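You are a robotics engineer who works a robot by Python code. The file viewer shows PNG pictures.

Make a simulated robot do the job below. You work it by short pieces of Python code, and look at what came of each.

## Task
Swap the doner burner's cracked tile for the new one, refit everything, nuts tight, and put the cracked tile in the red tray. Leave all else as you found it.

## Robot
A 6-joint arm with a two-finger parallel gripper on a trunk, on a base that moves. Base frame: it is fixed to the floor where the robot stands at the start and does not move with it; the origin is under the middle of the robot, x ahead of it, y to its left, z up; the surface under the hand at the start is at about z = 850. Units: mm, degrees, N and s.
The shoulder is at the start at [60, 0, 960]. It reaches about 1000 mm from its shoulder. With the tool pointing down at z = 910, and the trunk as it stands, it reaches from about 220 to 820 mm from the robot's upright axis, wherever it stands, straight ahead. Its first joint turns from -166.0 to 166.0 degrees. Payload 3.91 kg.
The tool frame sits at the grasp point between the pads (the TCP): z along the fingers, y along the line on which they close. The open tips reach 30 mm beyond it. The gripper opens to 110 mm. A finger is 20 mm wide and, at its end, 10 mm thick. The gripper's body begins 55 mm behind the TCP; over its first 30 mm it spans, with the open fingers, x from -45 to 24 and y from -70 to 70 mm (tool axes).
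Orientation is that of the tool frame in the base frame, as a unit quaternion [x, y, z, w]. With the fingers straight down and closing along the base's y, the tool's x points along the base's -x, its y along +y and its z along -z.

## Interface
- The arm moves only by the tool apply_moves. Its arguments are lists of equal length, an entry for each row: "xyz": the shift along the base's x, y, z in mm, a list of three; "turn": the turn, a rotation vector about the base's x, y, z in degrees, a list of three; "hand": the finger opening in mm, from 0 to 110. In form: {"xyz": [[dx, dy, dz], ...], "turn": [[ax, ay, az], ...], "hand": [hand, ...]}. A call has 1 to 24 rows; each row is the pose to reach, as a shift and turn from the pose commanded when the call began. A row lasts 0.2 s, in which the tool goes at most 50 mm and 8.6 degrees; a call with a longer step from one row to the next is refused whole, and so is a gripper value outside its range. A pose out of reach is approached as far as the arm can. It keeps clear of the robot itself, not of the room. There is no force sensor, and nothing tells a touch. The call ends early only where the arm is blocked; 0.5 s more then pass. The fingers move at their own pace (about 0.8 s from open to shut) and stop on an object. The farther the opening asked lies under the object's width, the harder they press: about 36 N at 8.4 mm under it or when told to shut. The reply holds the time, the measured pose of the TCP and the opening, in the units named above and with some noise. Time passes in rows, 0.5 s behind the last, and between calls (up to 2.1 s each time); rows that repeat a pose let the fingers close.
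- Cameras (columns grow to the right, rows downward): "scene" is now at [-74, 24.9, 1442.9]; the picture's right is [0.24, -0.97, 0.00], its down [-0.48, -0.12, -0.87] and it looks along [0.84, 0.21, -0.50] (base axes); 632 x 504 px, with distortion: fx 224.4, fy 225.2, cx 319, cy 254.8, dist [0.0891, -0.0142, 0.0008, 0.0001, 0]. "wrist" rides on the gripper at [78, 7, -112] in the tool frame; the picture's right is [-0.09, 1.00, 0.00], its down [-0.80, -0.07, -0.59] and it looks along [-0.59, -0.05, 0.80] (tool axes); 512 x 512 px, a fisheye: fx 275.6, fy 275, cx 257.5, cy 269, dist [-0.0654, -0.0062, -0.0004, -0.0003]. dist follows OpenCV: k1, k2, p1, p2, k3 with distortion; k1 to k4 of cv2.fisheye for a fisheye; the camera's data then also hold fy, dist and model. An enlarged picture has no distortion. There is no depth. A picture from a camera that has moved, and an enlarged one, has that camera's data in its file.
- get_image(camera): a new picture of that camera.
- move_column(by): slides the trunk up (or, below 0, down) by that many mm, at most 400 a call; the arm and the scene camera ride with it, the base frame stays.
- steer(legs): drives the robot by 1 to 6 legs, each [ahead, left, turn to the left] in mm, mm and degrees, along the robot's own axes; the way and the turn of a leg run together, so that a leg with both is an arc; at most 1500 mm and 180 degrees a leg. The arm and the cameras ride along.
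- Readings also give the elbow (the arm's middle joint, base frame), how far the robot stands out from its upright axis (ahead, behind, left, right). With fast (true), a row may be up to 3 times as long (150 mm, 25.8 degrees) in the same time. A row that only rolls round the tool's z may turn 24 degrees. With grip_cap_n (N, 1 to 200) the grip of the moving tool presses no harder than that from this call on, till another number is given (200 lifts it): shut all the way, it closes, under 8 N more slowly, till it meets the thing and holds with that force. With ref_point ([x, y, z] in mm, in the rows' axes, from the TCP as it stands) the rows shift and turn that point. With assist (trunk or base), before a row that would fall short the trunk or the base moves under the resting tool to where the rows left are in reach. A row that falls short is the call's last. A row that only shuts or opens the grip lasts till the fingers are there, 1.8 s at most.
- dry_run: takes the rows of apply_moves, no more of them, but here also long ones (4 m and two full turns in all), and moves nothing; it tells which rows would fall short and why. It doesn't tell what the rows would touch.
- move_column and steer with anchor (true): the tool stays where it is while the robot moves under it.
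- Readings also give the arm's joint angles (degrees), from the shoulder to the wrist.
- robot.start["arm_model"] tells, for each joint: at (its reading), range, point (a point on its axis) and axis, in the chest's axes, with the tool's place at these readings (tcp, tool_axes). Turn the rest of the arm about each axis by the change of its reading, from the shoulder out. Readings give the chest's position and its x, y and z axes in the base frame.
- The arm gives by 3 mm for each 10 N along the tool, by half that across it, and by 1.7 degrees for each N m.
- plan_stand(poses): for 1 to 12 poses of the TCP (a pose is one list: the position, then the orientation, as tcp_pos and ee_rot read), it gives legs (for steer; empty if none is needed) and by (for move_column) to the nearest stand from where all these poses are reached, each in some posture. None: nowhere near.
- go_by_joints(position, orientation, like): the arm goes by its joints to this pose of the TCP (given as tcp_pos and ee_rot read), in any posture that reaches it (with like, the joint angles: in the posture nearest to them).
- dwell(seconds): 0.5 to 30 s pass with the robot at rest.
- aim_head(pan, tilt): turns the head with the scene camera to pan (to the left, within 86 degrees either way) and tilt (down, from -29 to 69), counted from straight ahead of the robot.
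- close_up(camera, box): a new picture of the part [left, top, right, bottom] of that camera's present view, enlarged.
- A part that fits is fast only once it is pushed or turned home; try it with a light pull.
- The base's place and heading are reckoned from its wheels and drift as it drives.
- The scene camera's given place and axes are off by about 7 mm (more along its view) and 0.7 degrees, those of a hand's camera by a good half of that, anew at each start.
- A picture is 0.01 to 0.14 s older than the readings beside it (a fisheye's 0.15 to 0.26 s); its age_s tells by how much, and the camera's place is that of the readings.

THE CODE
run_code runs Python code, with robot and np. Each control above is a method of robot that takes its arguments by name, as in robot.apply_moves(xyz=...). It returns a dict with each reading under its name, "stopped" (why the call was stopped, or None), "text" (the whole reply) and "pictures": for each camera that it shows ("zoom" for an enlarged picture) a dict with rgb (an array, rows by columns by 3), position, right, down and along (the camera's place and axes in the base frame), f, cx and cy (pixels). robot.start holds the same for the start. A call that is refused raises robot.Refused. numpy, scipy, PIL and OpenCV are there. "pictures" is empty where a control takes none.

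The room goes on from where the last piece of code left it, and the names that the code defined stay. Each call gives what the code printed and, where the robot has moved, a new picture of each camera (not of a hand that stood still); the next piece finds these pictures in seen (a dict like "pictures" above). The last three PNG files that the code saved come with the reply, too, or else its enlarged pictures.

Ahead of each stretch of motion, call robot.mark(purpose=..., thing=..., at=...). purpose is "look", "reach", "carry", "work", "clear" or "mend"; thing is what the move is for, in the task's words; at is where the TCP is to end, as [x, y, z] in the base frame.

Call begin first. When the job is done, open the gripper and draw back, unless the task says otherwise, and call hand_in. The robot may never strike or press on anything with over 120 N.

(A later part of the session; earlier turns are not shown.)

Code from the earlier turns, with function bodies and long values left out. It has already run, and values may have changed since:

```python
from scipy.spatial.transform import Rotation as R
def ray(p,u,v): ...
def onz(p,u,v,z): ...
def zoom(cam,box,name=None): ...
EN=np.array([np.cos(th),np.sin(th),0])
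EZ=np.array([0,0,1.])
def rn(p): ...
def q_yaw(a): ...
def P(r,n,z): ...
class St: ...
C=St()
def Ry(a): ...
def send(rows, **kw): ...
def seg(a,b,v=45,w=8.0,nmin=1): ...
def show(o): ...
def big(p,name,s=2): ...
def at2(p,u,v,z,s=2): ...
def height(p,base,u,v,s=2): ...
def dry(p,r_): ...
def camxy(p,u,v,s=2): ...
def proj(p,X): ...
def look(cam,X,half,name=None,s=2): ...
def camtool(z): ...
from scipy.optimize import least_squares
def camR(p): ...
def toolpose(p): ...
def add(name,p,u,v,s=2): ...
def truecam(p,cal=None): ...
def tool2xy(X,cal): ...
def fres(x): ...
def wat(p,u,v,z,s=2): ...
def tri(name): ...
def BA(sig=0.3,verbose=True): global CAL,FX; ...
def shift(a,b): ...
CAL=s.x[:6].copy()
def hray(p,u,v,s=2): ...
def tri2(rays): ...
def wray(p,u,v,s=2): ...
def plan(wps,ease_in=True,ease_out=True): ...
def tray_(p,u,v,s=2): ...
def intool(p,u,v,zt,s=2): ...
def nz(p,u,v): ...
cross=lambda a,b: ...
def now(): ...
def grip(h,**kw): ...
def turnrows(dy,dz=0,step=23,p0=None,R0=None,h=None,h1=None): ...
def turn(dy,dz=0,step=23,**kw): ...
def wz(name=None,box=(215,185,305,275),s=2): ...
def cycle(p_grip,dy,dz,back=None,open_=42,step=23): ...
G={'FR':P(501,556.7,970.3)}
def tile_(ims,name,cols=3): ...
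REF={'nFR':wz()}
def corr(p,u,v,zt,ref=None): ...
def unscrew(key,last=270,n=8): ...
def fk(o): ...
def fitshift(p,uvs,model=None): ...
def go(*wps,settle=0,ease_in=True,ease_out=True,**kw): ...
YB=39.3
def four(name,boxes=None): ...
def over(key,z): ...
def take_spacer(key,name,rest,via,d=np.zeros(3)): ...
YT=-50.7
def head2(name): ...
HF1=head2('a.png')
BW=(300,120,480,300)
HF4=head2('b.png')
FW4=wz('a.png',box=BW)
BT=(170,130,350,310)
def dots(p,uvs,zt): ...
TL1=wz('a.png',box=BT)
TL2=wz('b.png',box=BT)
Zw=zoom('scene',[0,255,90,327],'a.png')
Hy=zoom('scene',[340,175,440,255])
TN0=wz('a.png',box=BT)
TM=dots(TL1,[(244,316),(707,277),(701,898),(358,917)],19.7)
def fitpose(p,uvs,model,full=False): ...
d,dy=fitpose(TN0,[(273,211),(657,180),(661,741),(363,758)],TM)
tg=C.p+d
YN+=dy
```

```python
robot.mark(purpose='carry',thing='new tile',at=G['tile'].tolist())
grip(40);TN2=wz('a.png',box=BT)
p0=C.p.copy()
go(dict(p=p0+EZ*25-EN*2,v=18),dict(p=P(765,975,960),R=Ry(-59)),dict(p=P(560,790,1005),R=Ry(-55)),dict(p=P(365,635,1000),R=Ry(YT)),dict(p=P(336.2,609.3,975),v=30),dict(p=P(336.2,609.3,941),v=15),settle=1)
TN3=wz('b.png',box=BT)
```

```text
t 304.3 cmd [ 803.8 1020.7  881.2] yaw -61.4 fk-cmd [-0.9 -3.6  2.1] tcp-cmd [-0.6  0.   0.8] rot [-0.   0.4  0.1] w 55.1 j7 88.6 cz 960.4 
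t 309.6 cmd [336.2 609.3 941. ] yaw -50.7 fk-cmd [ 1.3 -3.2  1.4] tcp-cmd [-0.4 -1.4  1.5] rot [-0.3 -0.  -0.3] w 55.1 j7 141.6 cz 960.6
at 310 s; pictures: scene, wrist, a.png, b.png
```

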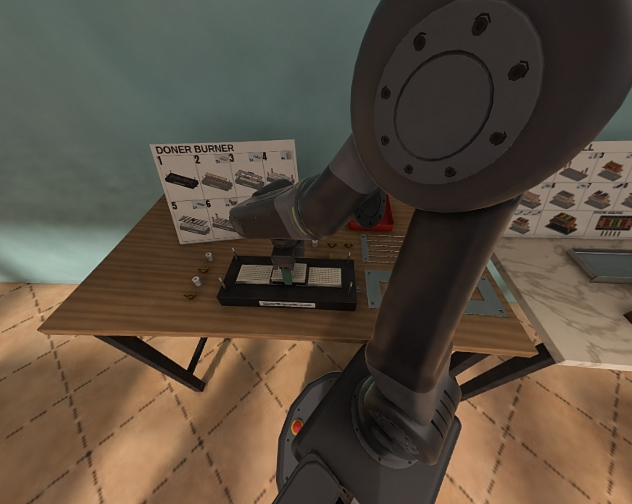

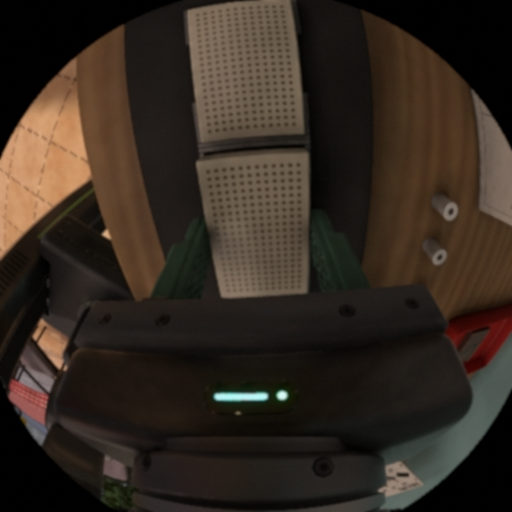

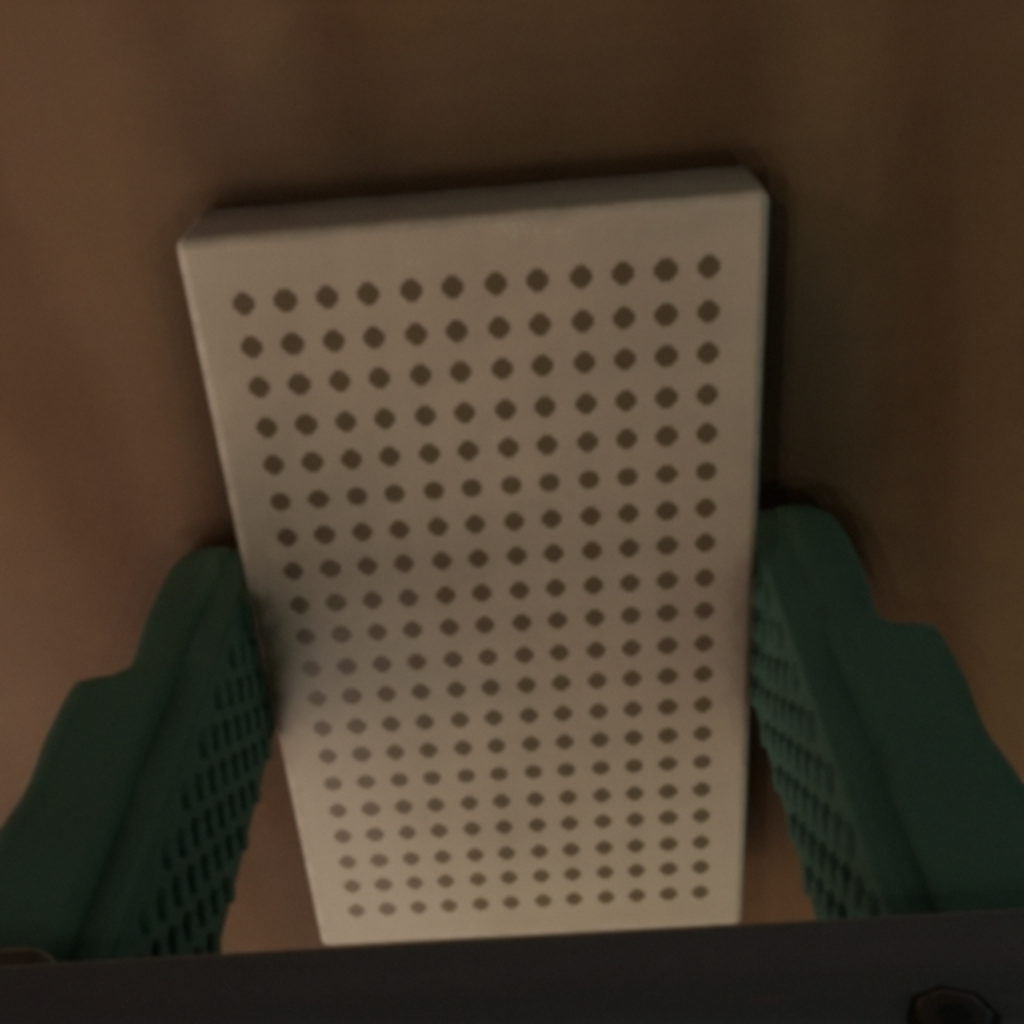

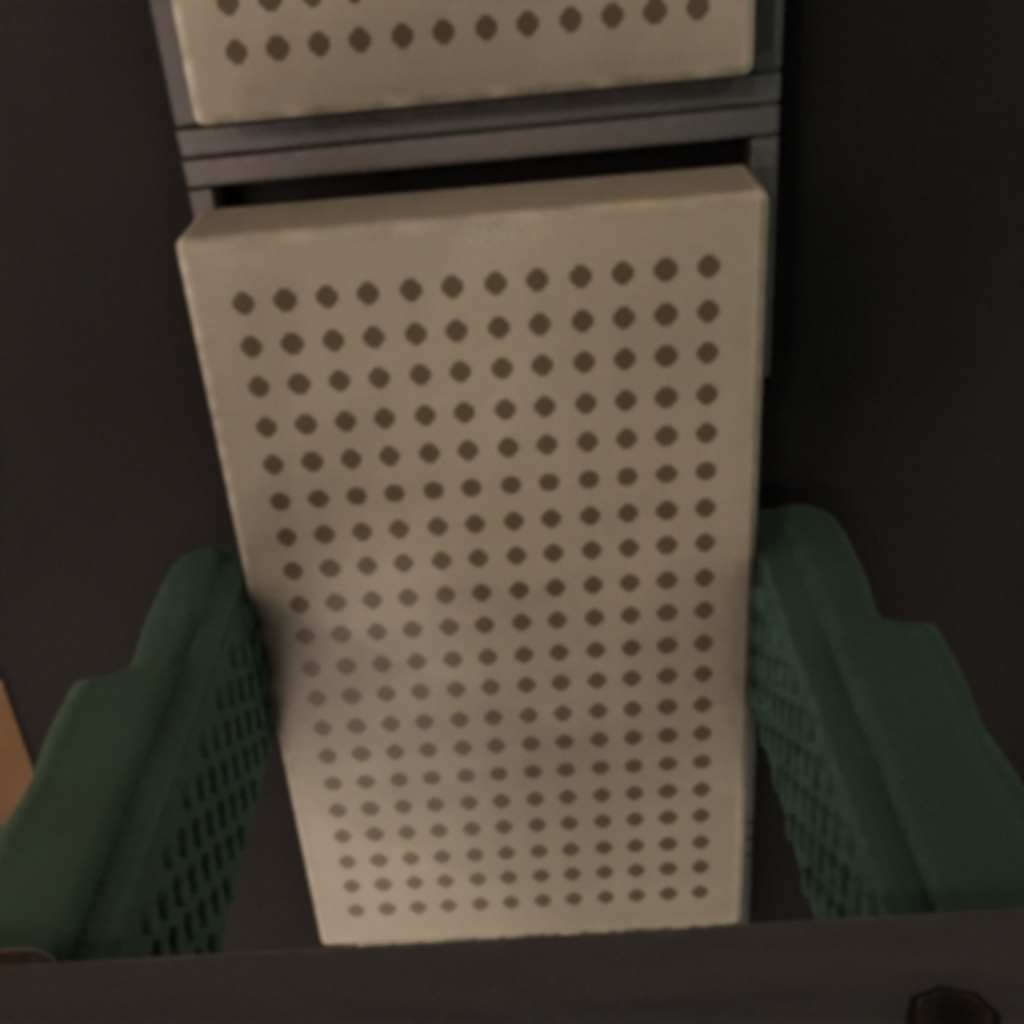

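```python
dh_,dy=fitpose(TN3,[(243,303),(709,266),(700,892),(356,910)],TM)
NB=[intool(TL1,200,81,19.7),intool(TL1,710,33,19.7)];print(NB)
def fit2(p,uvs,model): return fitpose(p,uvs,model)
fit2(TL2,[(224,59),(689,14)],NB);ds,dy2=fit2(TN3,[(236,52),(697,8)],NB)
d=ds-dh_;print('move',rn(d))
```

```text
tool [1.11 0.02 0.02 0.22] world [-1.1  0.  -0. ] dyaw -0.22 res [ 0.3  0.2 -0.1 -0.3  0.   0.  -0.3  0.1]
[array([ 59.07313823, -22.59850231,  19.7       ]), array([59.12728679, 22.18731556, 19.7       ])]
tool [-0.02 -0.12 13.94 -0.09] world [  0.   -0.1 -13.9] dyaw 0.09 res [-0. -0.  0. -0.]
tool [ 0.25  0.76 15.66 -0.02] world [ -0.2   0.8 -15.7] dyaw 0.02 res [ 0. -0.  0.  0.]
move [  0.9   0.7 -15.6]
at 310 s; pictures: none, as the robot has not moved
```

```python
tg=C.p+d
go(dict(p=tg+EZ*10,R=Ry(YT+0.15),v=6),dict(p=tg-EZ*0.3,v=4),settle=1)
TN4=wz('a.png',box=BT)
```

```text
t 311.3 cmd [337.1 610.  925.1] yaw -50.6 fk-cmd [ 0.  -2.2  2.3] tcp-cmd [-0.9 -1.4  1.4] rot [-0.   0.3 -0.4] w 55.1 j7 141.0 cz 960.6
at 311 s; pictures: scene, wrist, a.png
```

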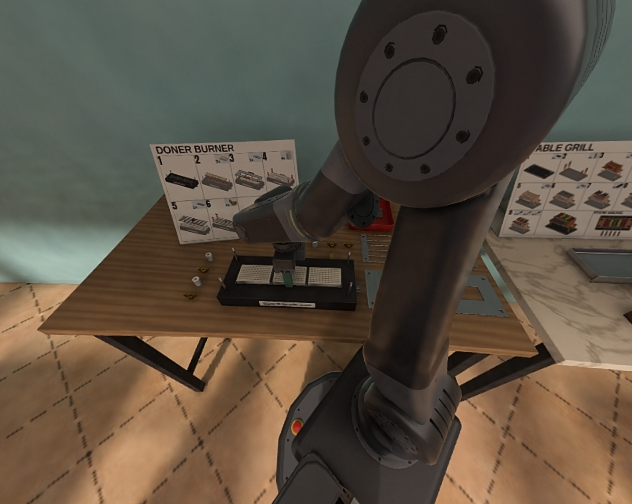

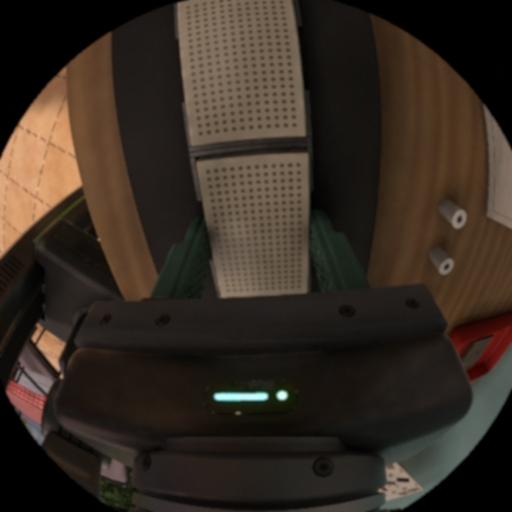

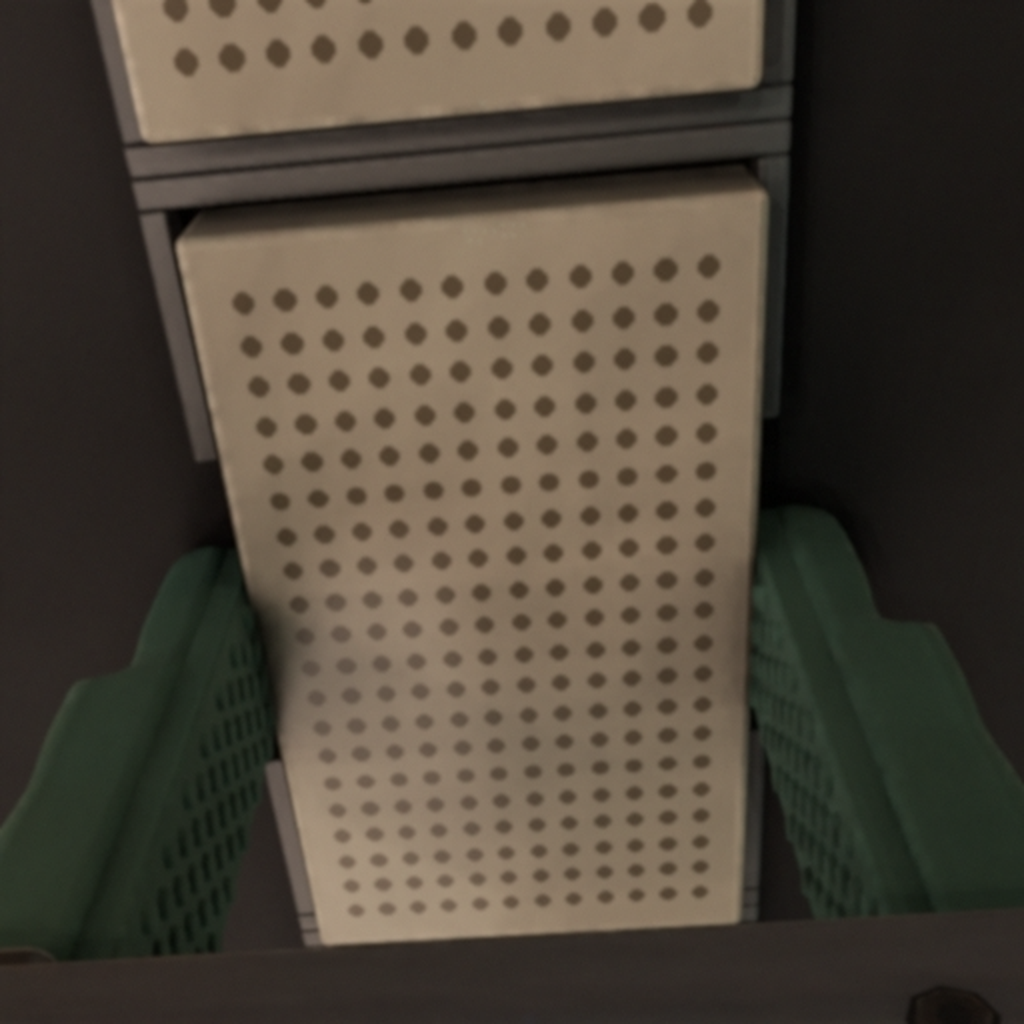

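```python
ds,dy2=fit2(TN4,[(186,62),(699,13)],NB);print(rn(ds-dh_))
Ha=zoom('scene',[262,252,318,297]);big(Ha,'a.png')
```

```text
tool [ 1.55 -0.91  0.16 -0.03] world [-1.5 -0.9 -0.2] dyaw 0.03 res [ 0. -0. -0. -0.]
[-0.4 -0.9 -0.1]
at 311 s; pictures: a.png
```

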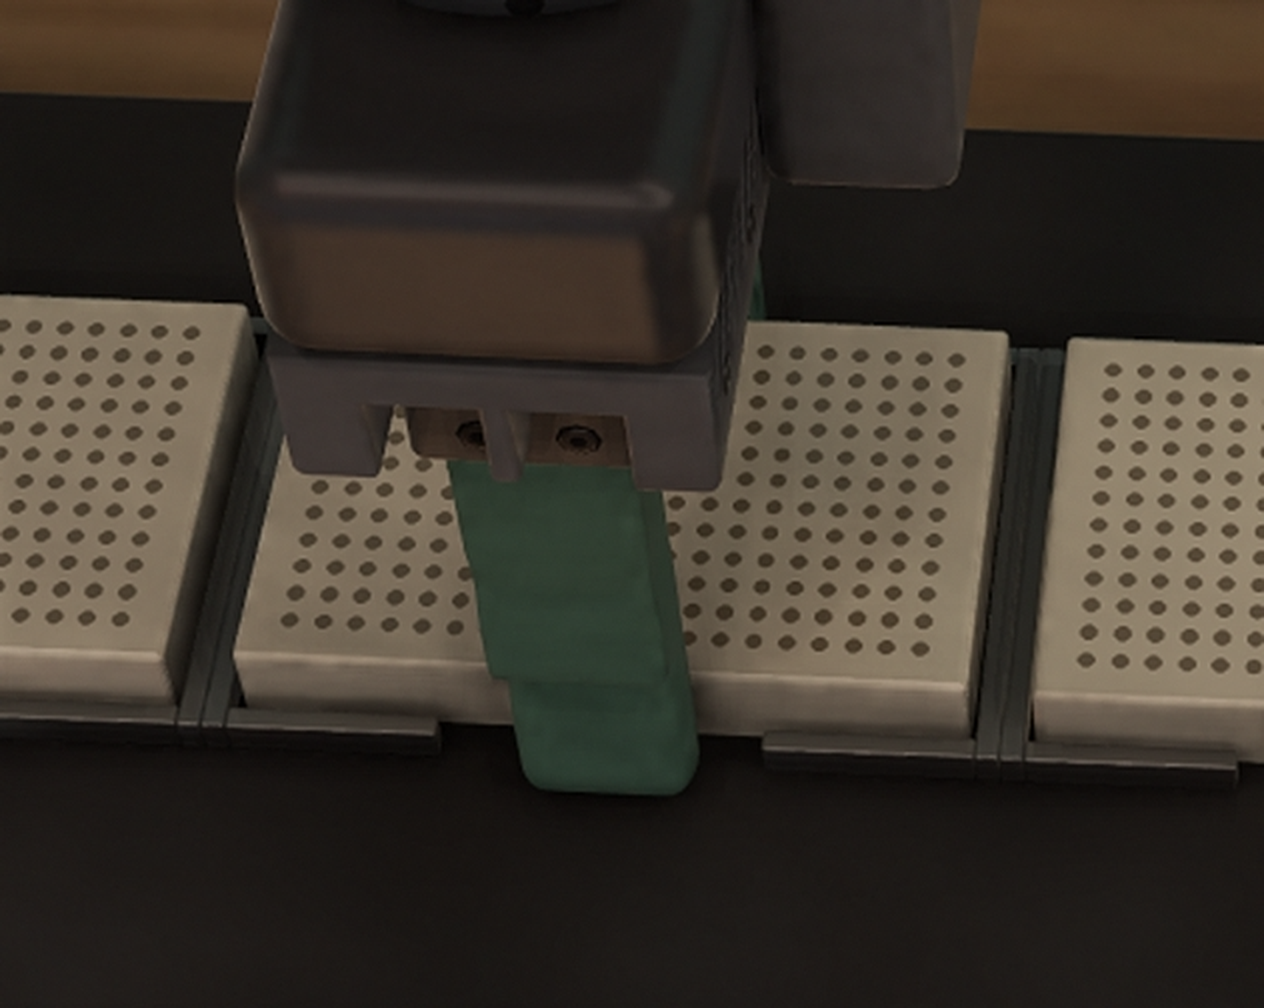

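```python
p1=C.p+P(-0.3,-0.9,-0.3)
send([(p1,C.R,C.h),(p1,C.R,C.h)])
robot.mark(purpose='clear',thing='new tile',at=(p1+EZ*35).tolist())
grip(76);TN5=wz('a.png',box=BT)
robot.mark(purpose='reach',thing='frame',at=P(735,548,884.5).tolist())
go(dict(p=p1+EZ*35,v=25),dict(p=P(375,607,1005),R=Ry(YT),h=60),dict(p=P(540,597,1012),h=40),dict(p=P(705,560,985),h=26),dict(p=P(735,548,935)),dict(p=P(735,548,905),v=25),dict(p=P(735,548,885),v=10),settle=1,grip_cap_n=200)
FW6=wz('b.png',box=BW);Hb=zoom('scene',[225,250,355,310]);big(Hb,'c.png')
```

```text
t 312.7 cmd [336.8 609.1 924.8] yaw -50.6 fk-cmd [ 0.7 -3.   1.3] tcp-cmd [-1.3 -0.3  0.1] rot [ 0.   0.1 -0.1] w 76.2 j7 141.1 cz 960.5 
t 317.2 cmd [735. 548. 885.] yaw -50.7 fk-cmd [-1.  -2.8 -0. ] tcp-cmd [-1.1 -1.6 -0.1] rot [-0.  -0.1 -0.1] w 25.8 j7 71.2 cz 959.9
at 317 s; pictures: scene, wrist, a.png, b.png, c.png
```

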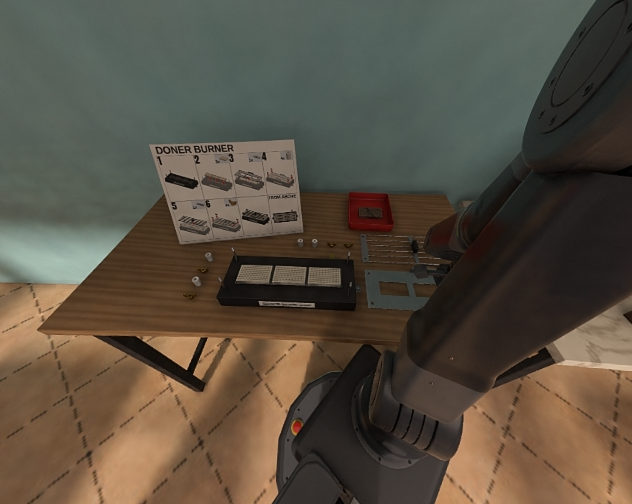

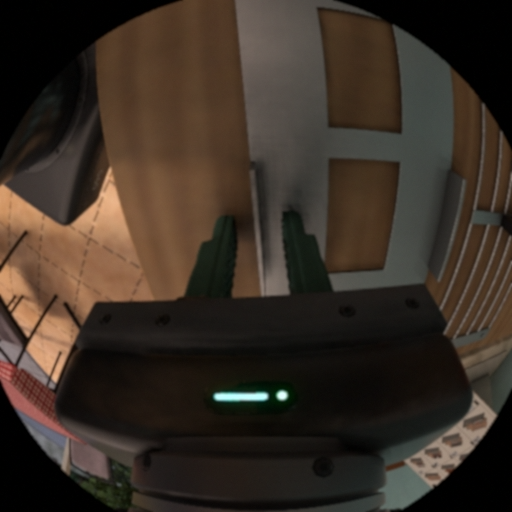

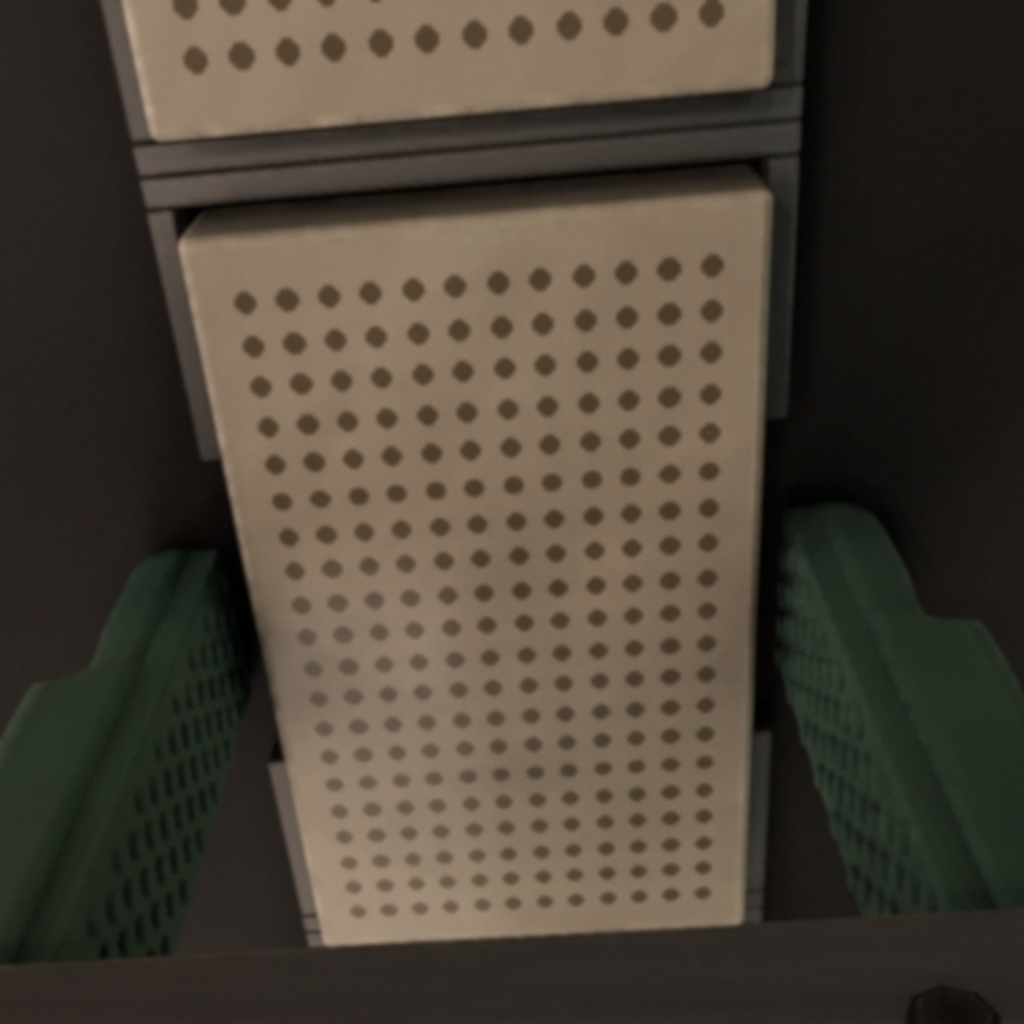

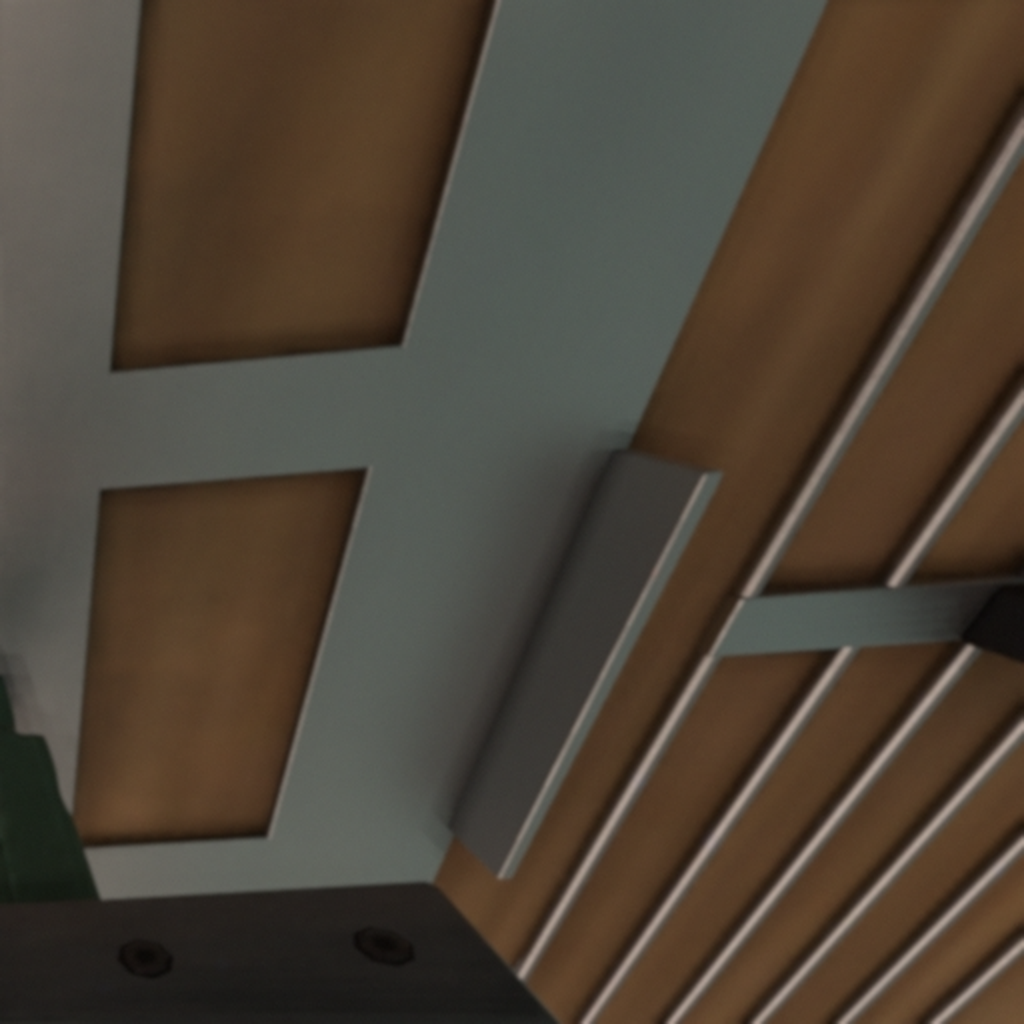

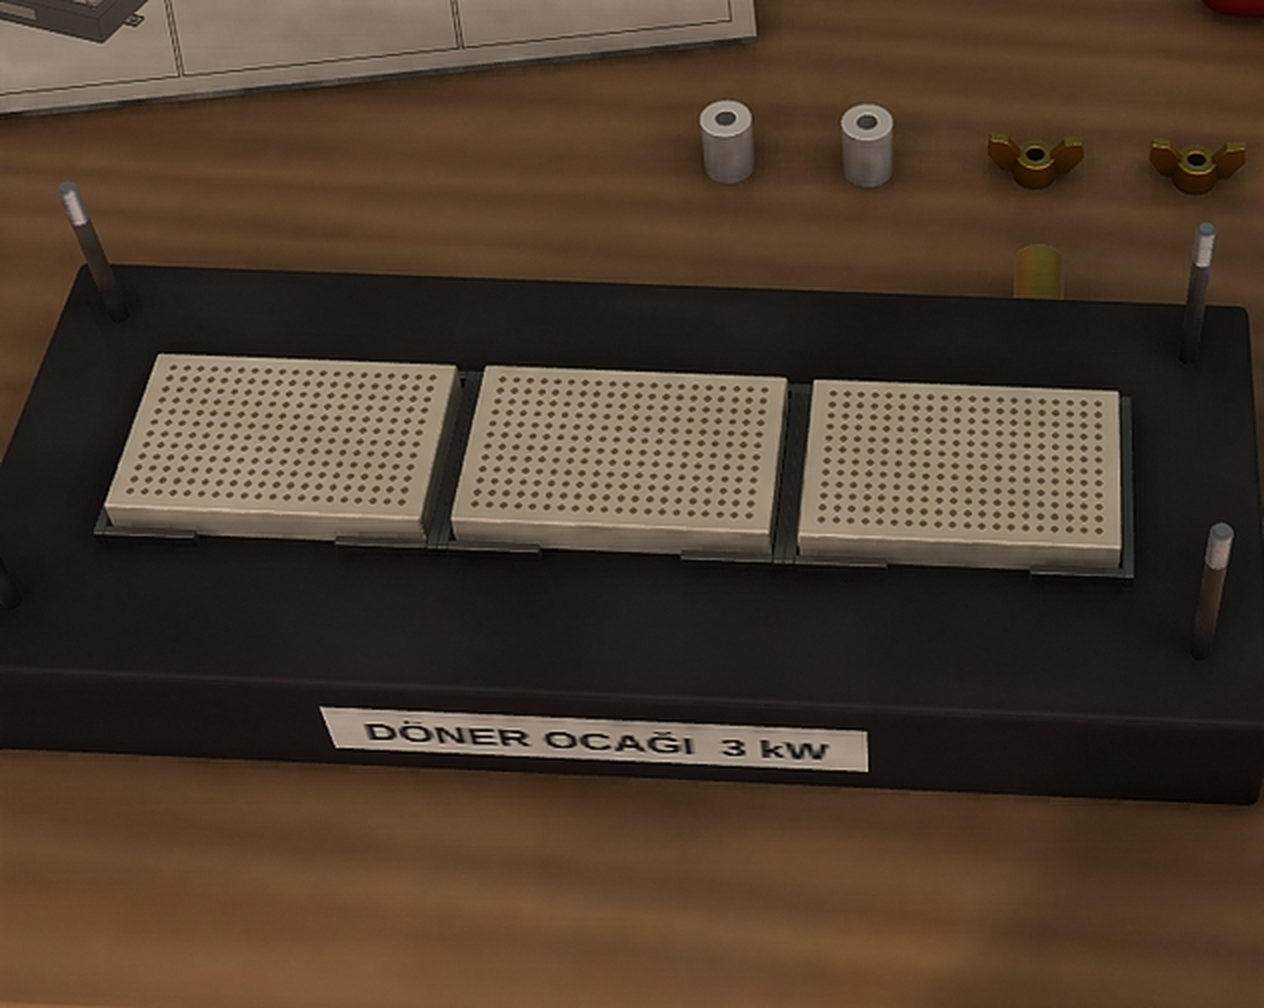

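```python
robot.mark(purpose='carry',thing='frame',at=G['frame'].tolist())
p1=P(735,548,884.2);send([(p1,C.R,18),(p1,C.R,0)]);now();FW7=wz(box=BW);print(shift(FW4,FW7))
go(dict(p=P(735,548,905),v=12),dict(p=P(735,548,975),v=30),dict(p=P(700,565,1012),v=35),dict(p=P(520,590,1020),v=38),dict(p=P(350,548,1016),v=38),dict(p=P(334.8,545,1008),v=15),dict(p=P(334.8,545,994),v=7),settle=2)
FW8=wz('a.png',box=BW);HF5=head2('b.png')
```

```text
t 318.4 cmd [735.  548.  884.2] yaw -50.7 fk-cmd [-1.1 -3.1 -0.1] tcp-cmd [-1.7 -0.9 -1. ] rot [-0.  -0.1 -0.1] w 2.7 j7 71.2 cz 959.9 
((0.018197399695708327, 4.754272865449906), 0.4971952337073162)
t 324.0 cmd [334.8 545.  994. ] yaw -50.7 fk-cmd [ 0.9 -2.3  0. ] tcp-cmd [-1.1 -1.2 -0.9] rot [ 0.1 -0.  -0.1] w 2.7 j7 150.1 cz 960.8
at 324 s; pictures: scene, wrist, a.png, b.png
```

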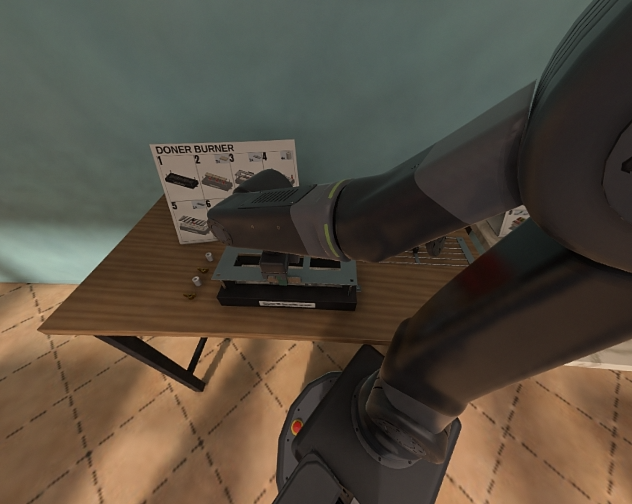

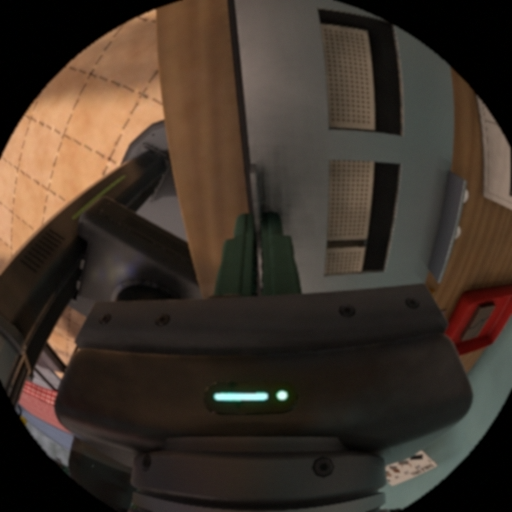

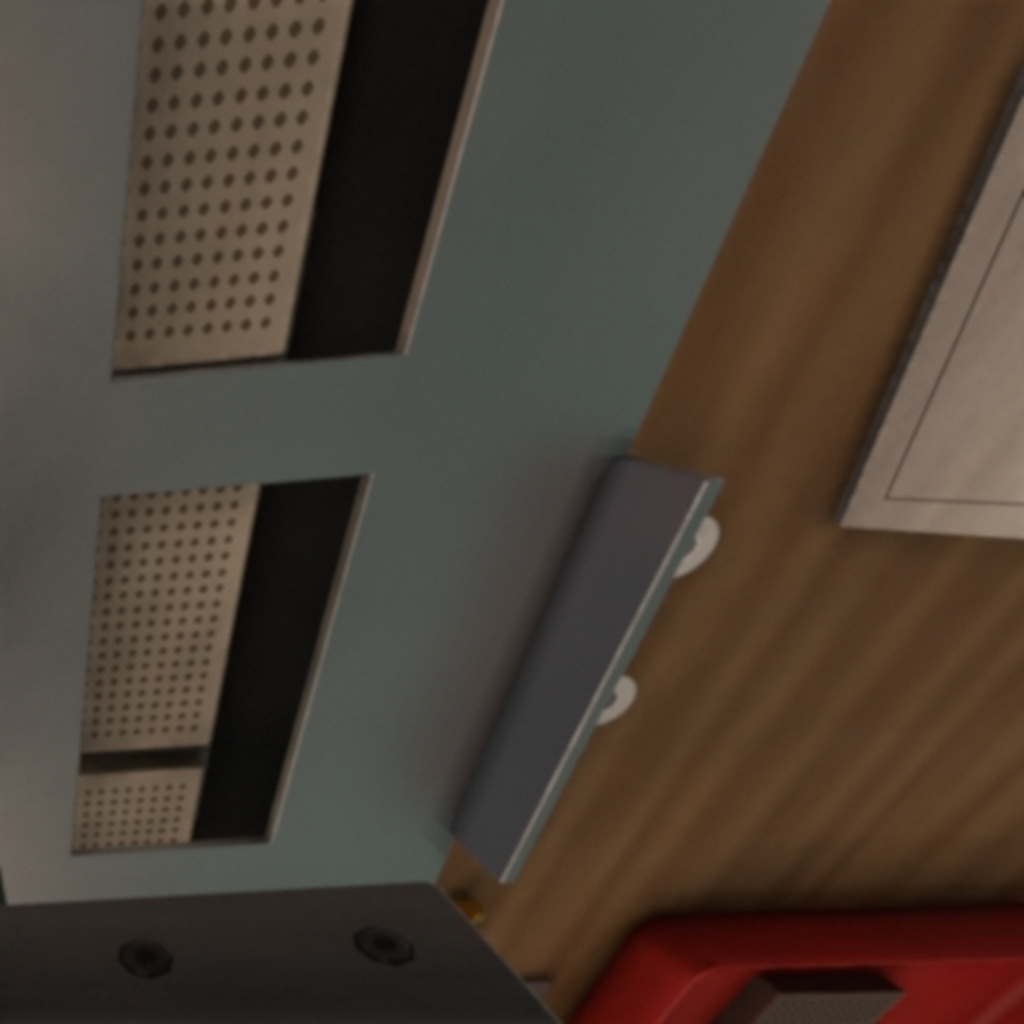

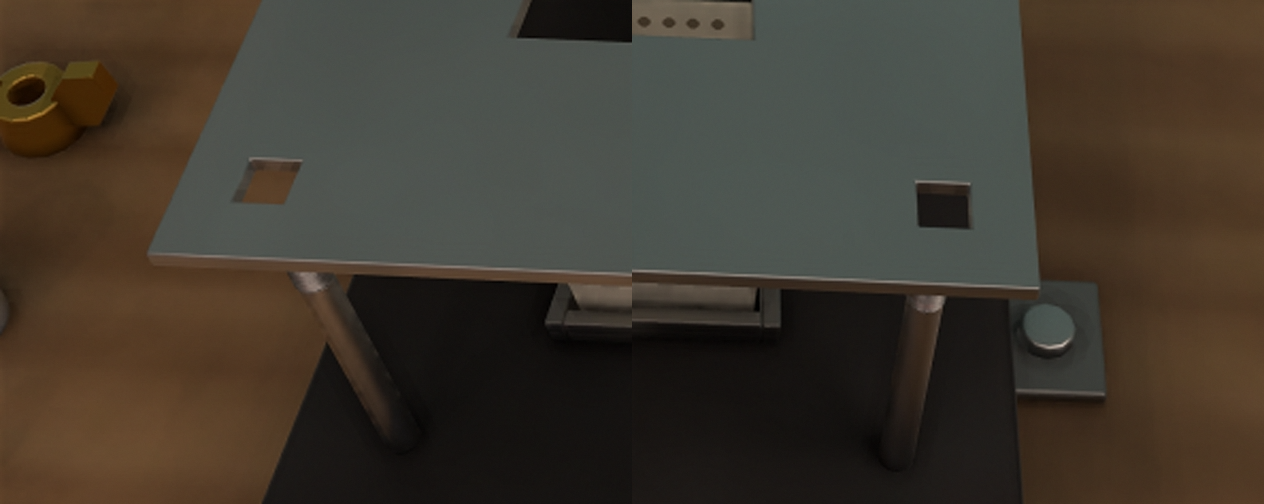

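```python
def fixcam(p,ref):
    q=dict(p)
    for k_ in ('position','right','down','along'): q[k_]=ref[k_]
    return q
ref=HF1['FL']
sL=onz(HF1['FL'],223,164,953);sR=onz(HF1['FR'],952-632,167,953);print(rn(sL),rn(sR))
def holes(D,L,Rr):
    L=np.mean(L,0);Rr=np.mean(Rr,0)-[632,0]
    f=lambda z:(onz(fixcam(D['FL'],ref),*L,z),onz(fixcam(D['FR'],ref),*Rr,z))
    zs=np.linspace(900,975,751);e=[abs(np.linalg.norm(f(z)[0]-f(z)[1])-np.linalg.norm(sL-sR)) for z in zs];z=zs[np.argmin(e)]
    a,b=f(z);print('z',z,'L',rn(a-sL),'R',rn(b-sR))
holes(HF1,[(292,305),(340,306),(326,347),(277,346)],[(897,305),(947,306),(949,349),(898,348)])
holes(HF4,[(243,154),(296,156),(280,200),(226,198)],[(914,179),(968,181),(970,228),(915,226)])
holes(HF5,[(249,158),(302,160),(287,204),(233,202)],[(917,181),(970,183),(972,229),(918,227)])
```

```text
[172.7 557.3 953. ] [501.2 555.5 953. ]
z 911.1 L [ -0.   -0.4 -41.9] R [ -0.   -0.4 -41.9]
z 964.1 L [-0.4  0.  11.1] R [-0.3 -1.  11.1]
z 963.0 L [ 0.2  0.2 10. ] R [ 0.2 -0.4 10. ]
at 324 s; pictures: none, as the robot has not moved
```

```python
go(dict(p=P(334.7,544.8,977),v=5),settle=1)
FW9=wz('a.png',box=BW);HF6=head2('b.png')
```

```text
t 325.8 cmd [334.7 544.8 977. ] yaw -50.7 fk-cmd [ 1.  -2.7  0.6] tcp-cmd [-1.4 -0.3 -0.6] rot [ 0.1 -0.  -0.1] w 2.7 j7 150.2 cz 960.8
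at 326 s; pictures: scene, wrist, a.png, b.png
```

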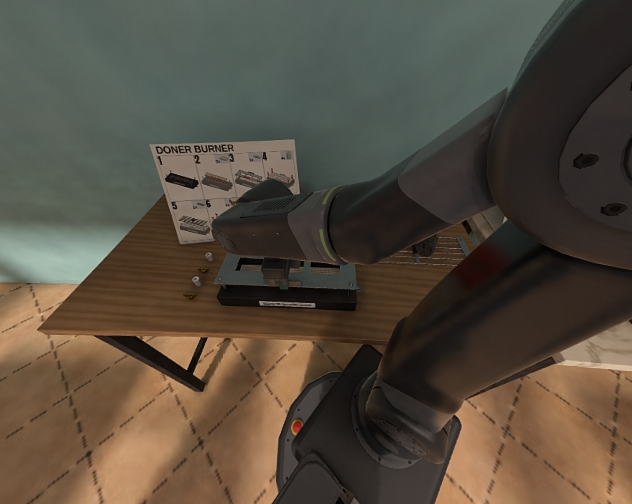

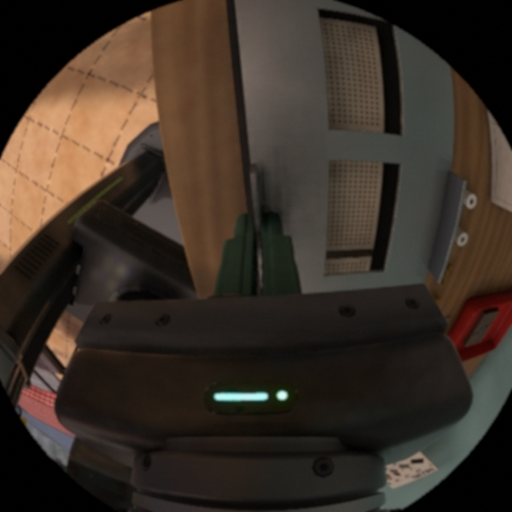

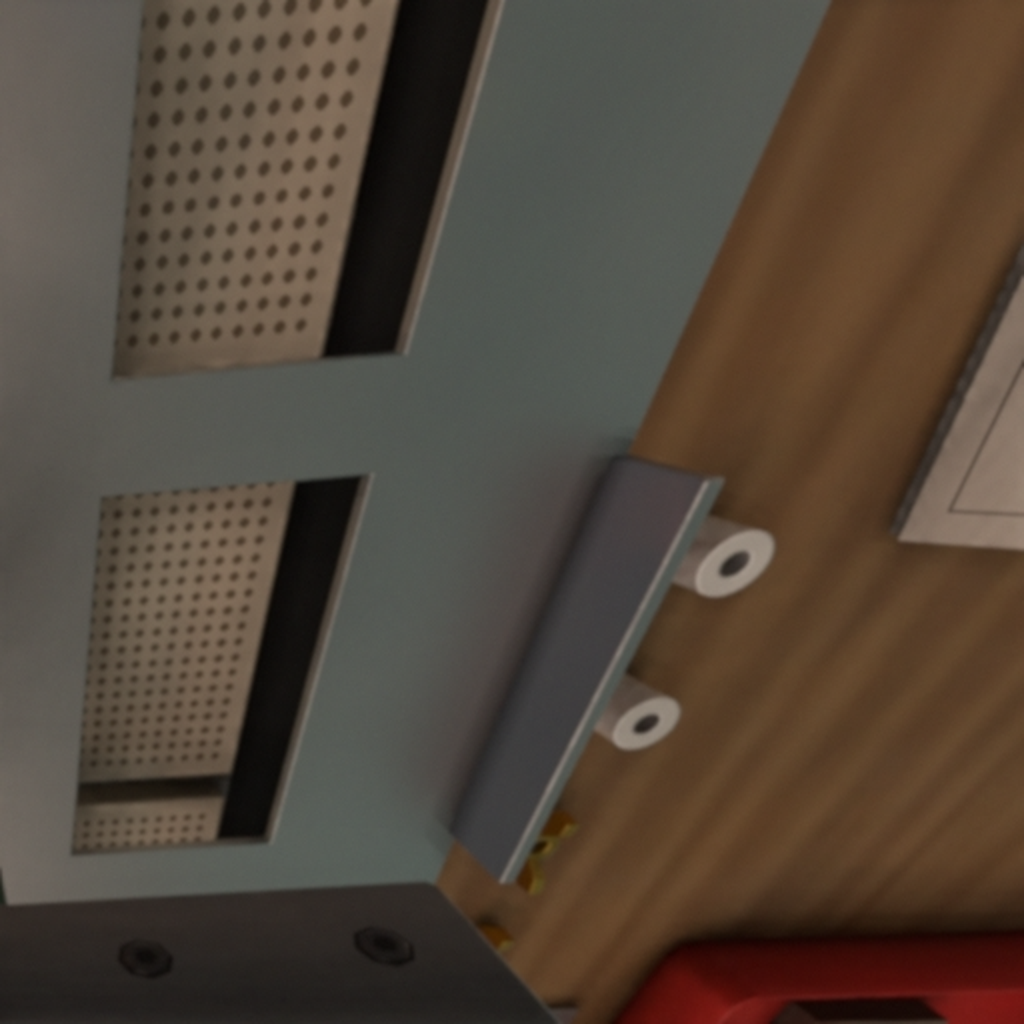

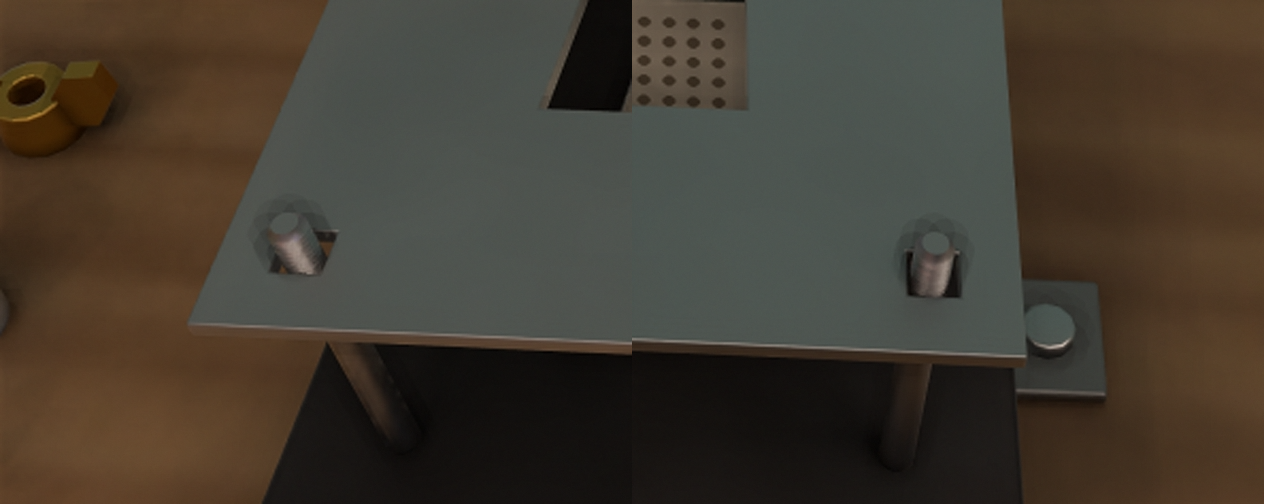

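```python
go(dict(p=P(334.6,544.7,950),v=10),dict(p=P(334.6,544.7,941),v=4),settle=1)
FW10=wz('a.png',box=BW)
BOXH={'FL':(212,272,238,293),'FR':(338,277,364,298)}
HF7=head2('b.png')
```

```text
t 327.7 cmd [334.6 544.7 941. ] yaw -50.7 fk-cmd [ 0.8 -2.1  0.9] tcp-cmd [-1.6 -0.3 -0.4] rot [ 0.1 -0.3 -0.1] w 2.7 j7 150.4 cz 960.8
at 328 s; pictures: scene, wrist, a.png, b.png
```

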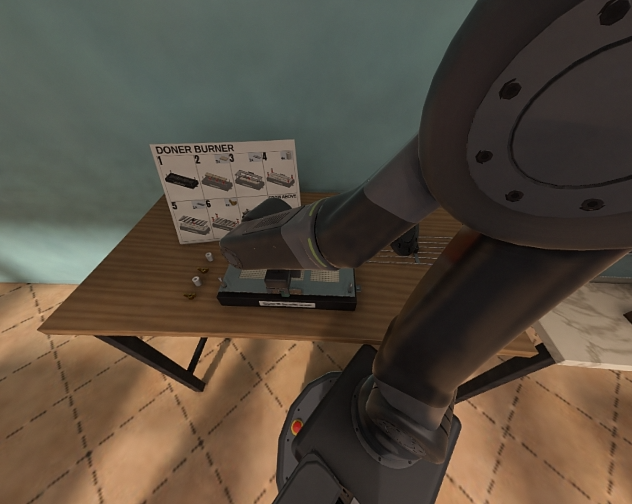

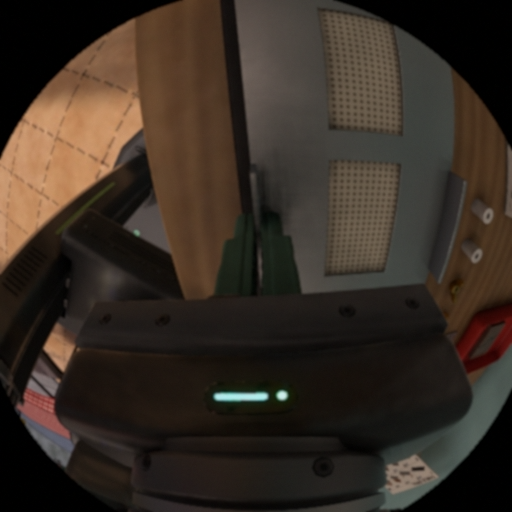

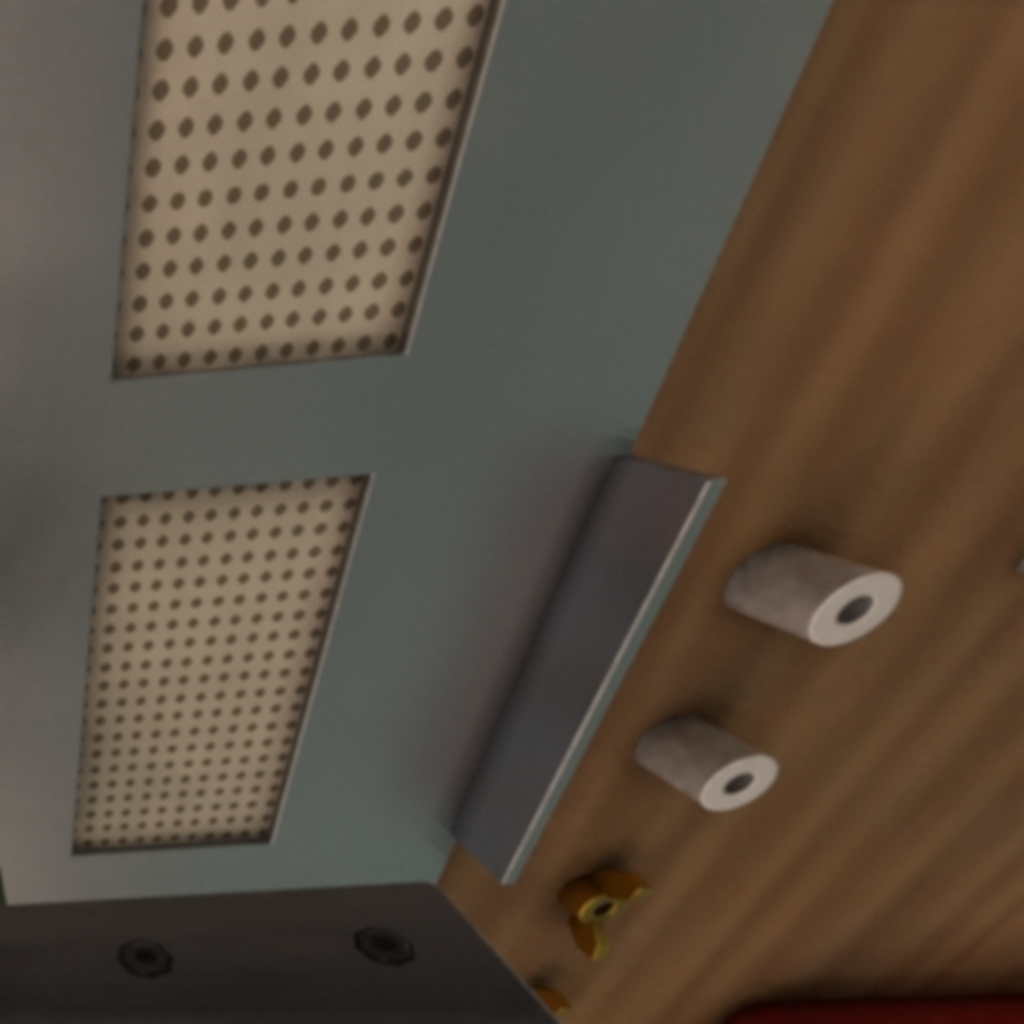

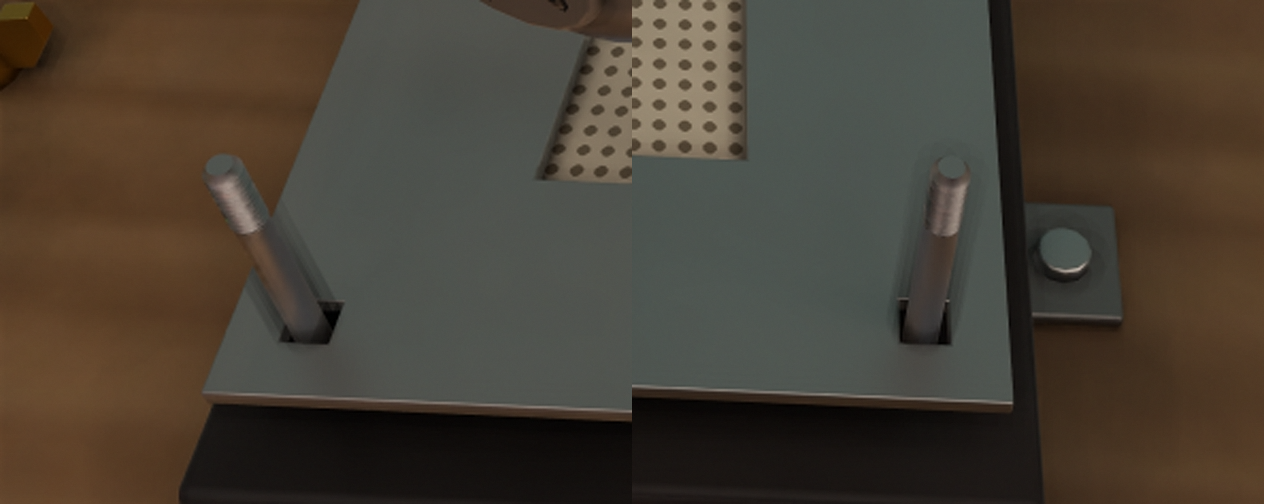

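```python
robot.mark(purpose='clear',thing='frame',at=P(334.6,544.7,975).tolist())
grip(26)
robot.mark(purpose='reach',thing='front left spacer',at=P(60,605,884).tolist())
go(dict(p=P(334.6,544.7,975),v=25),dict(p=P(290,555,1005),R=Ry(-30),w=15,h=32),dict(p=P(150,590,1008),R=Ry(15),w=15,h=38),dict(p=P(68,603,975),R=Ry(YB),w=15),dict(p=P(60,605,925)),dict(p=P(60,605,884),v=16),fast=True,settle=1)
Q=wz();tile_([REF['sFL']['rgb'],Q['rgb']],'a.png',2)
```

```text
t 328.5 cmd [334.6 544.7 941. ] yaw -50.7 fk-cmd [ 0.5 -1.6  0.7] tcp-cmd [-1.7 -0.3 -0.9] rot [-0.2  0.1  0. ] w 25.6 j7 149.8 cz 960.8 
t 331.8 cmd [ 60. 605. 884.] yaw 39.3 fk-cmd [ 0.9 -2.6  1.7] tcp-cmd [-1.7 -0.7 -0.8] rot [-0.3 -0.1 -0.1] w 37.8 j7 68.4 cz 958.8
at 332 s; pictures: scene, wrist, a.png
```

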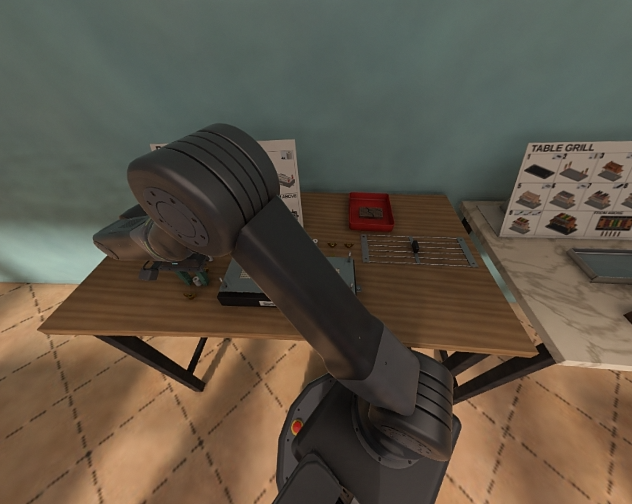

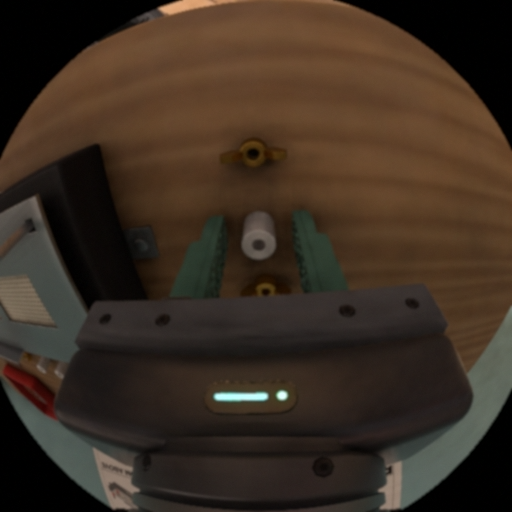

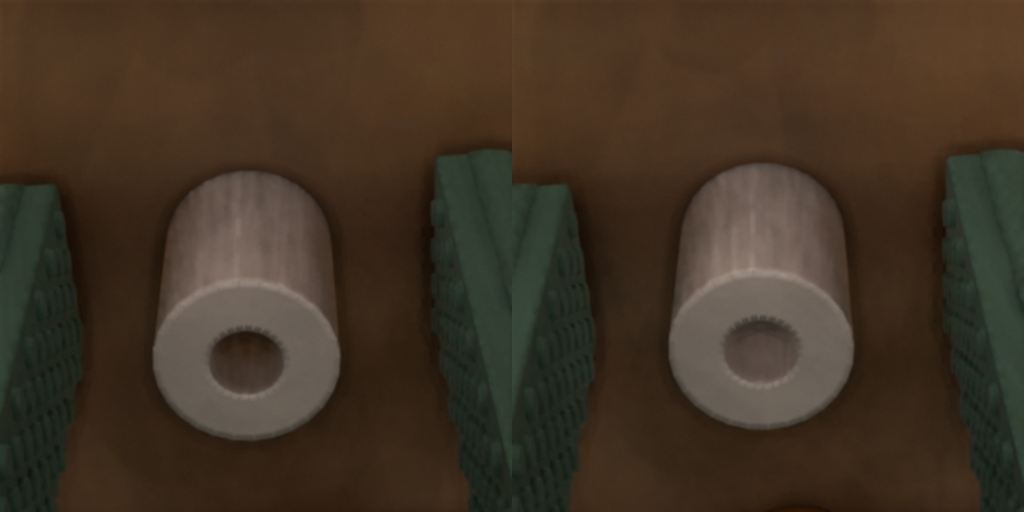

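```python
def bring_spacer(key,name,via):
    robot.mark(purpose='carry',thing=name,at=over(key,944.5).tolist())
    grip(8);p0=C.p.copy()
    go(dict(p=p0+EZ*35,v=25),*[dict(p=P(*v)) for v in via],dict(p=over(key,1022),v=35),dict(p=over(key,1013),v=10),settle=1)
    return wz('a.png')
Q=bring_spacer('FL','front left spacer',[(75,598,1000),(145,568,1024)])
```

```text
t 332.8 cmd [ 60. 605. 884.] yaw 39.3 fk-cmd [ 1.1 -2.   2.1] tcp-cmd [-1.6 -0.7 -0.7] rot [-0.2 -0.1 -0.1] w 15.6 j7 68.4 cz 958.8 
t 335.4 cmd [ 170.2  557.5 1013. ] yaw 39.3 fk-cmd [ 0.7 -2.3  0.2] tcp-cmd [-2.   0.2 -1.4] rot [-0.1  0.1 -0.1] w 15.6 j7 68.7 cz 959.7
at 335 s; pictures: scene, wrist, a.png
```

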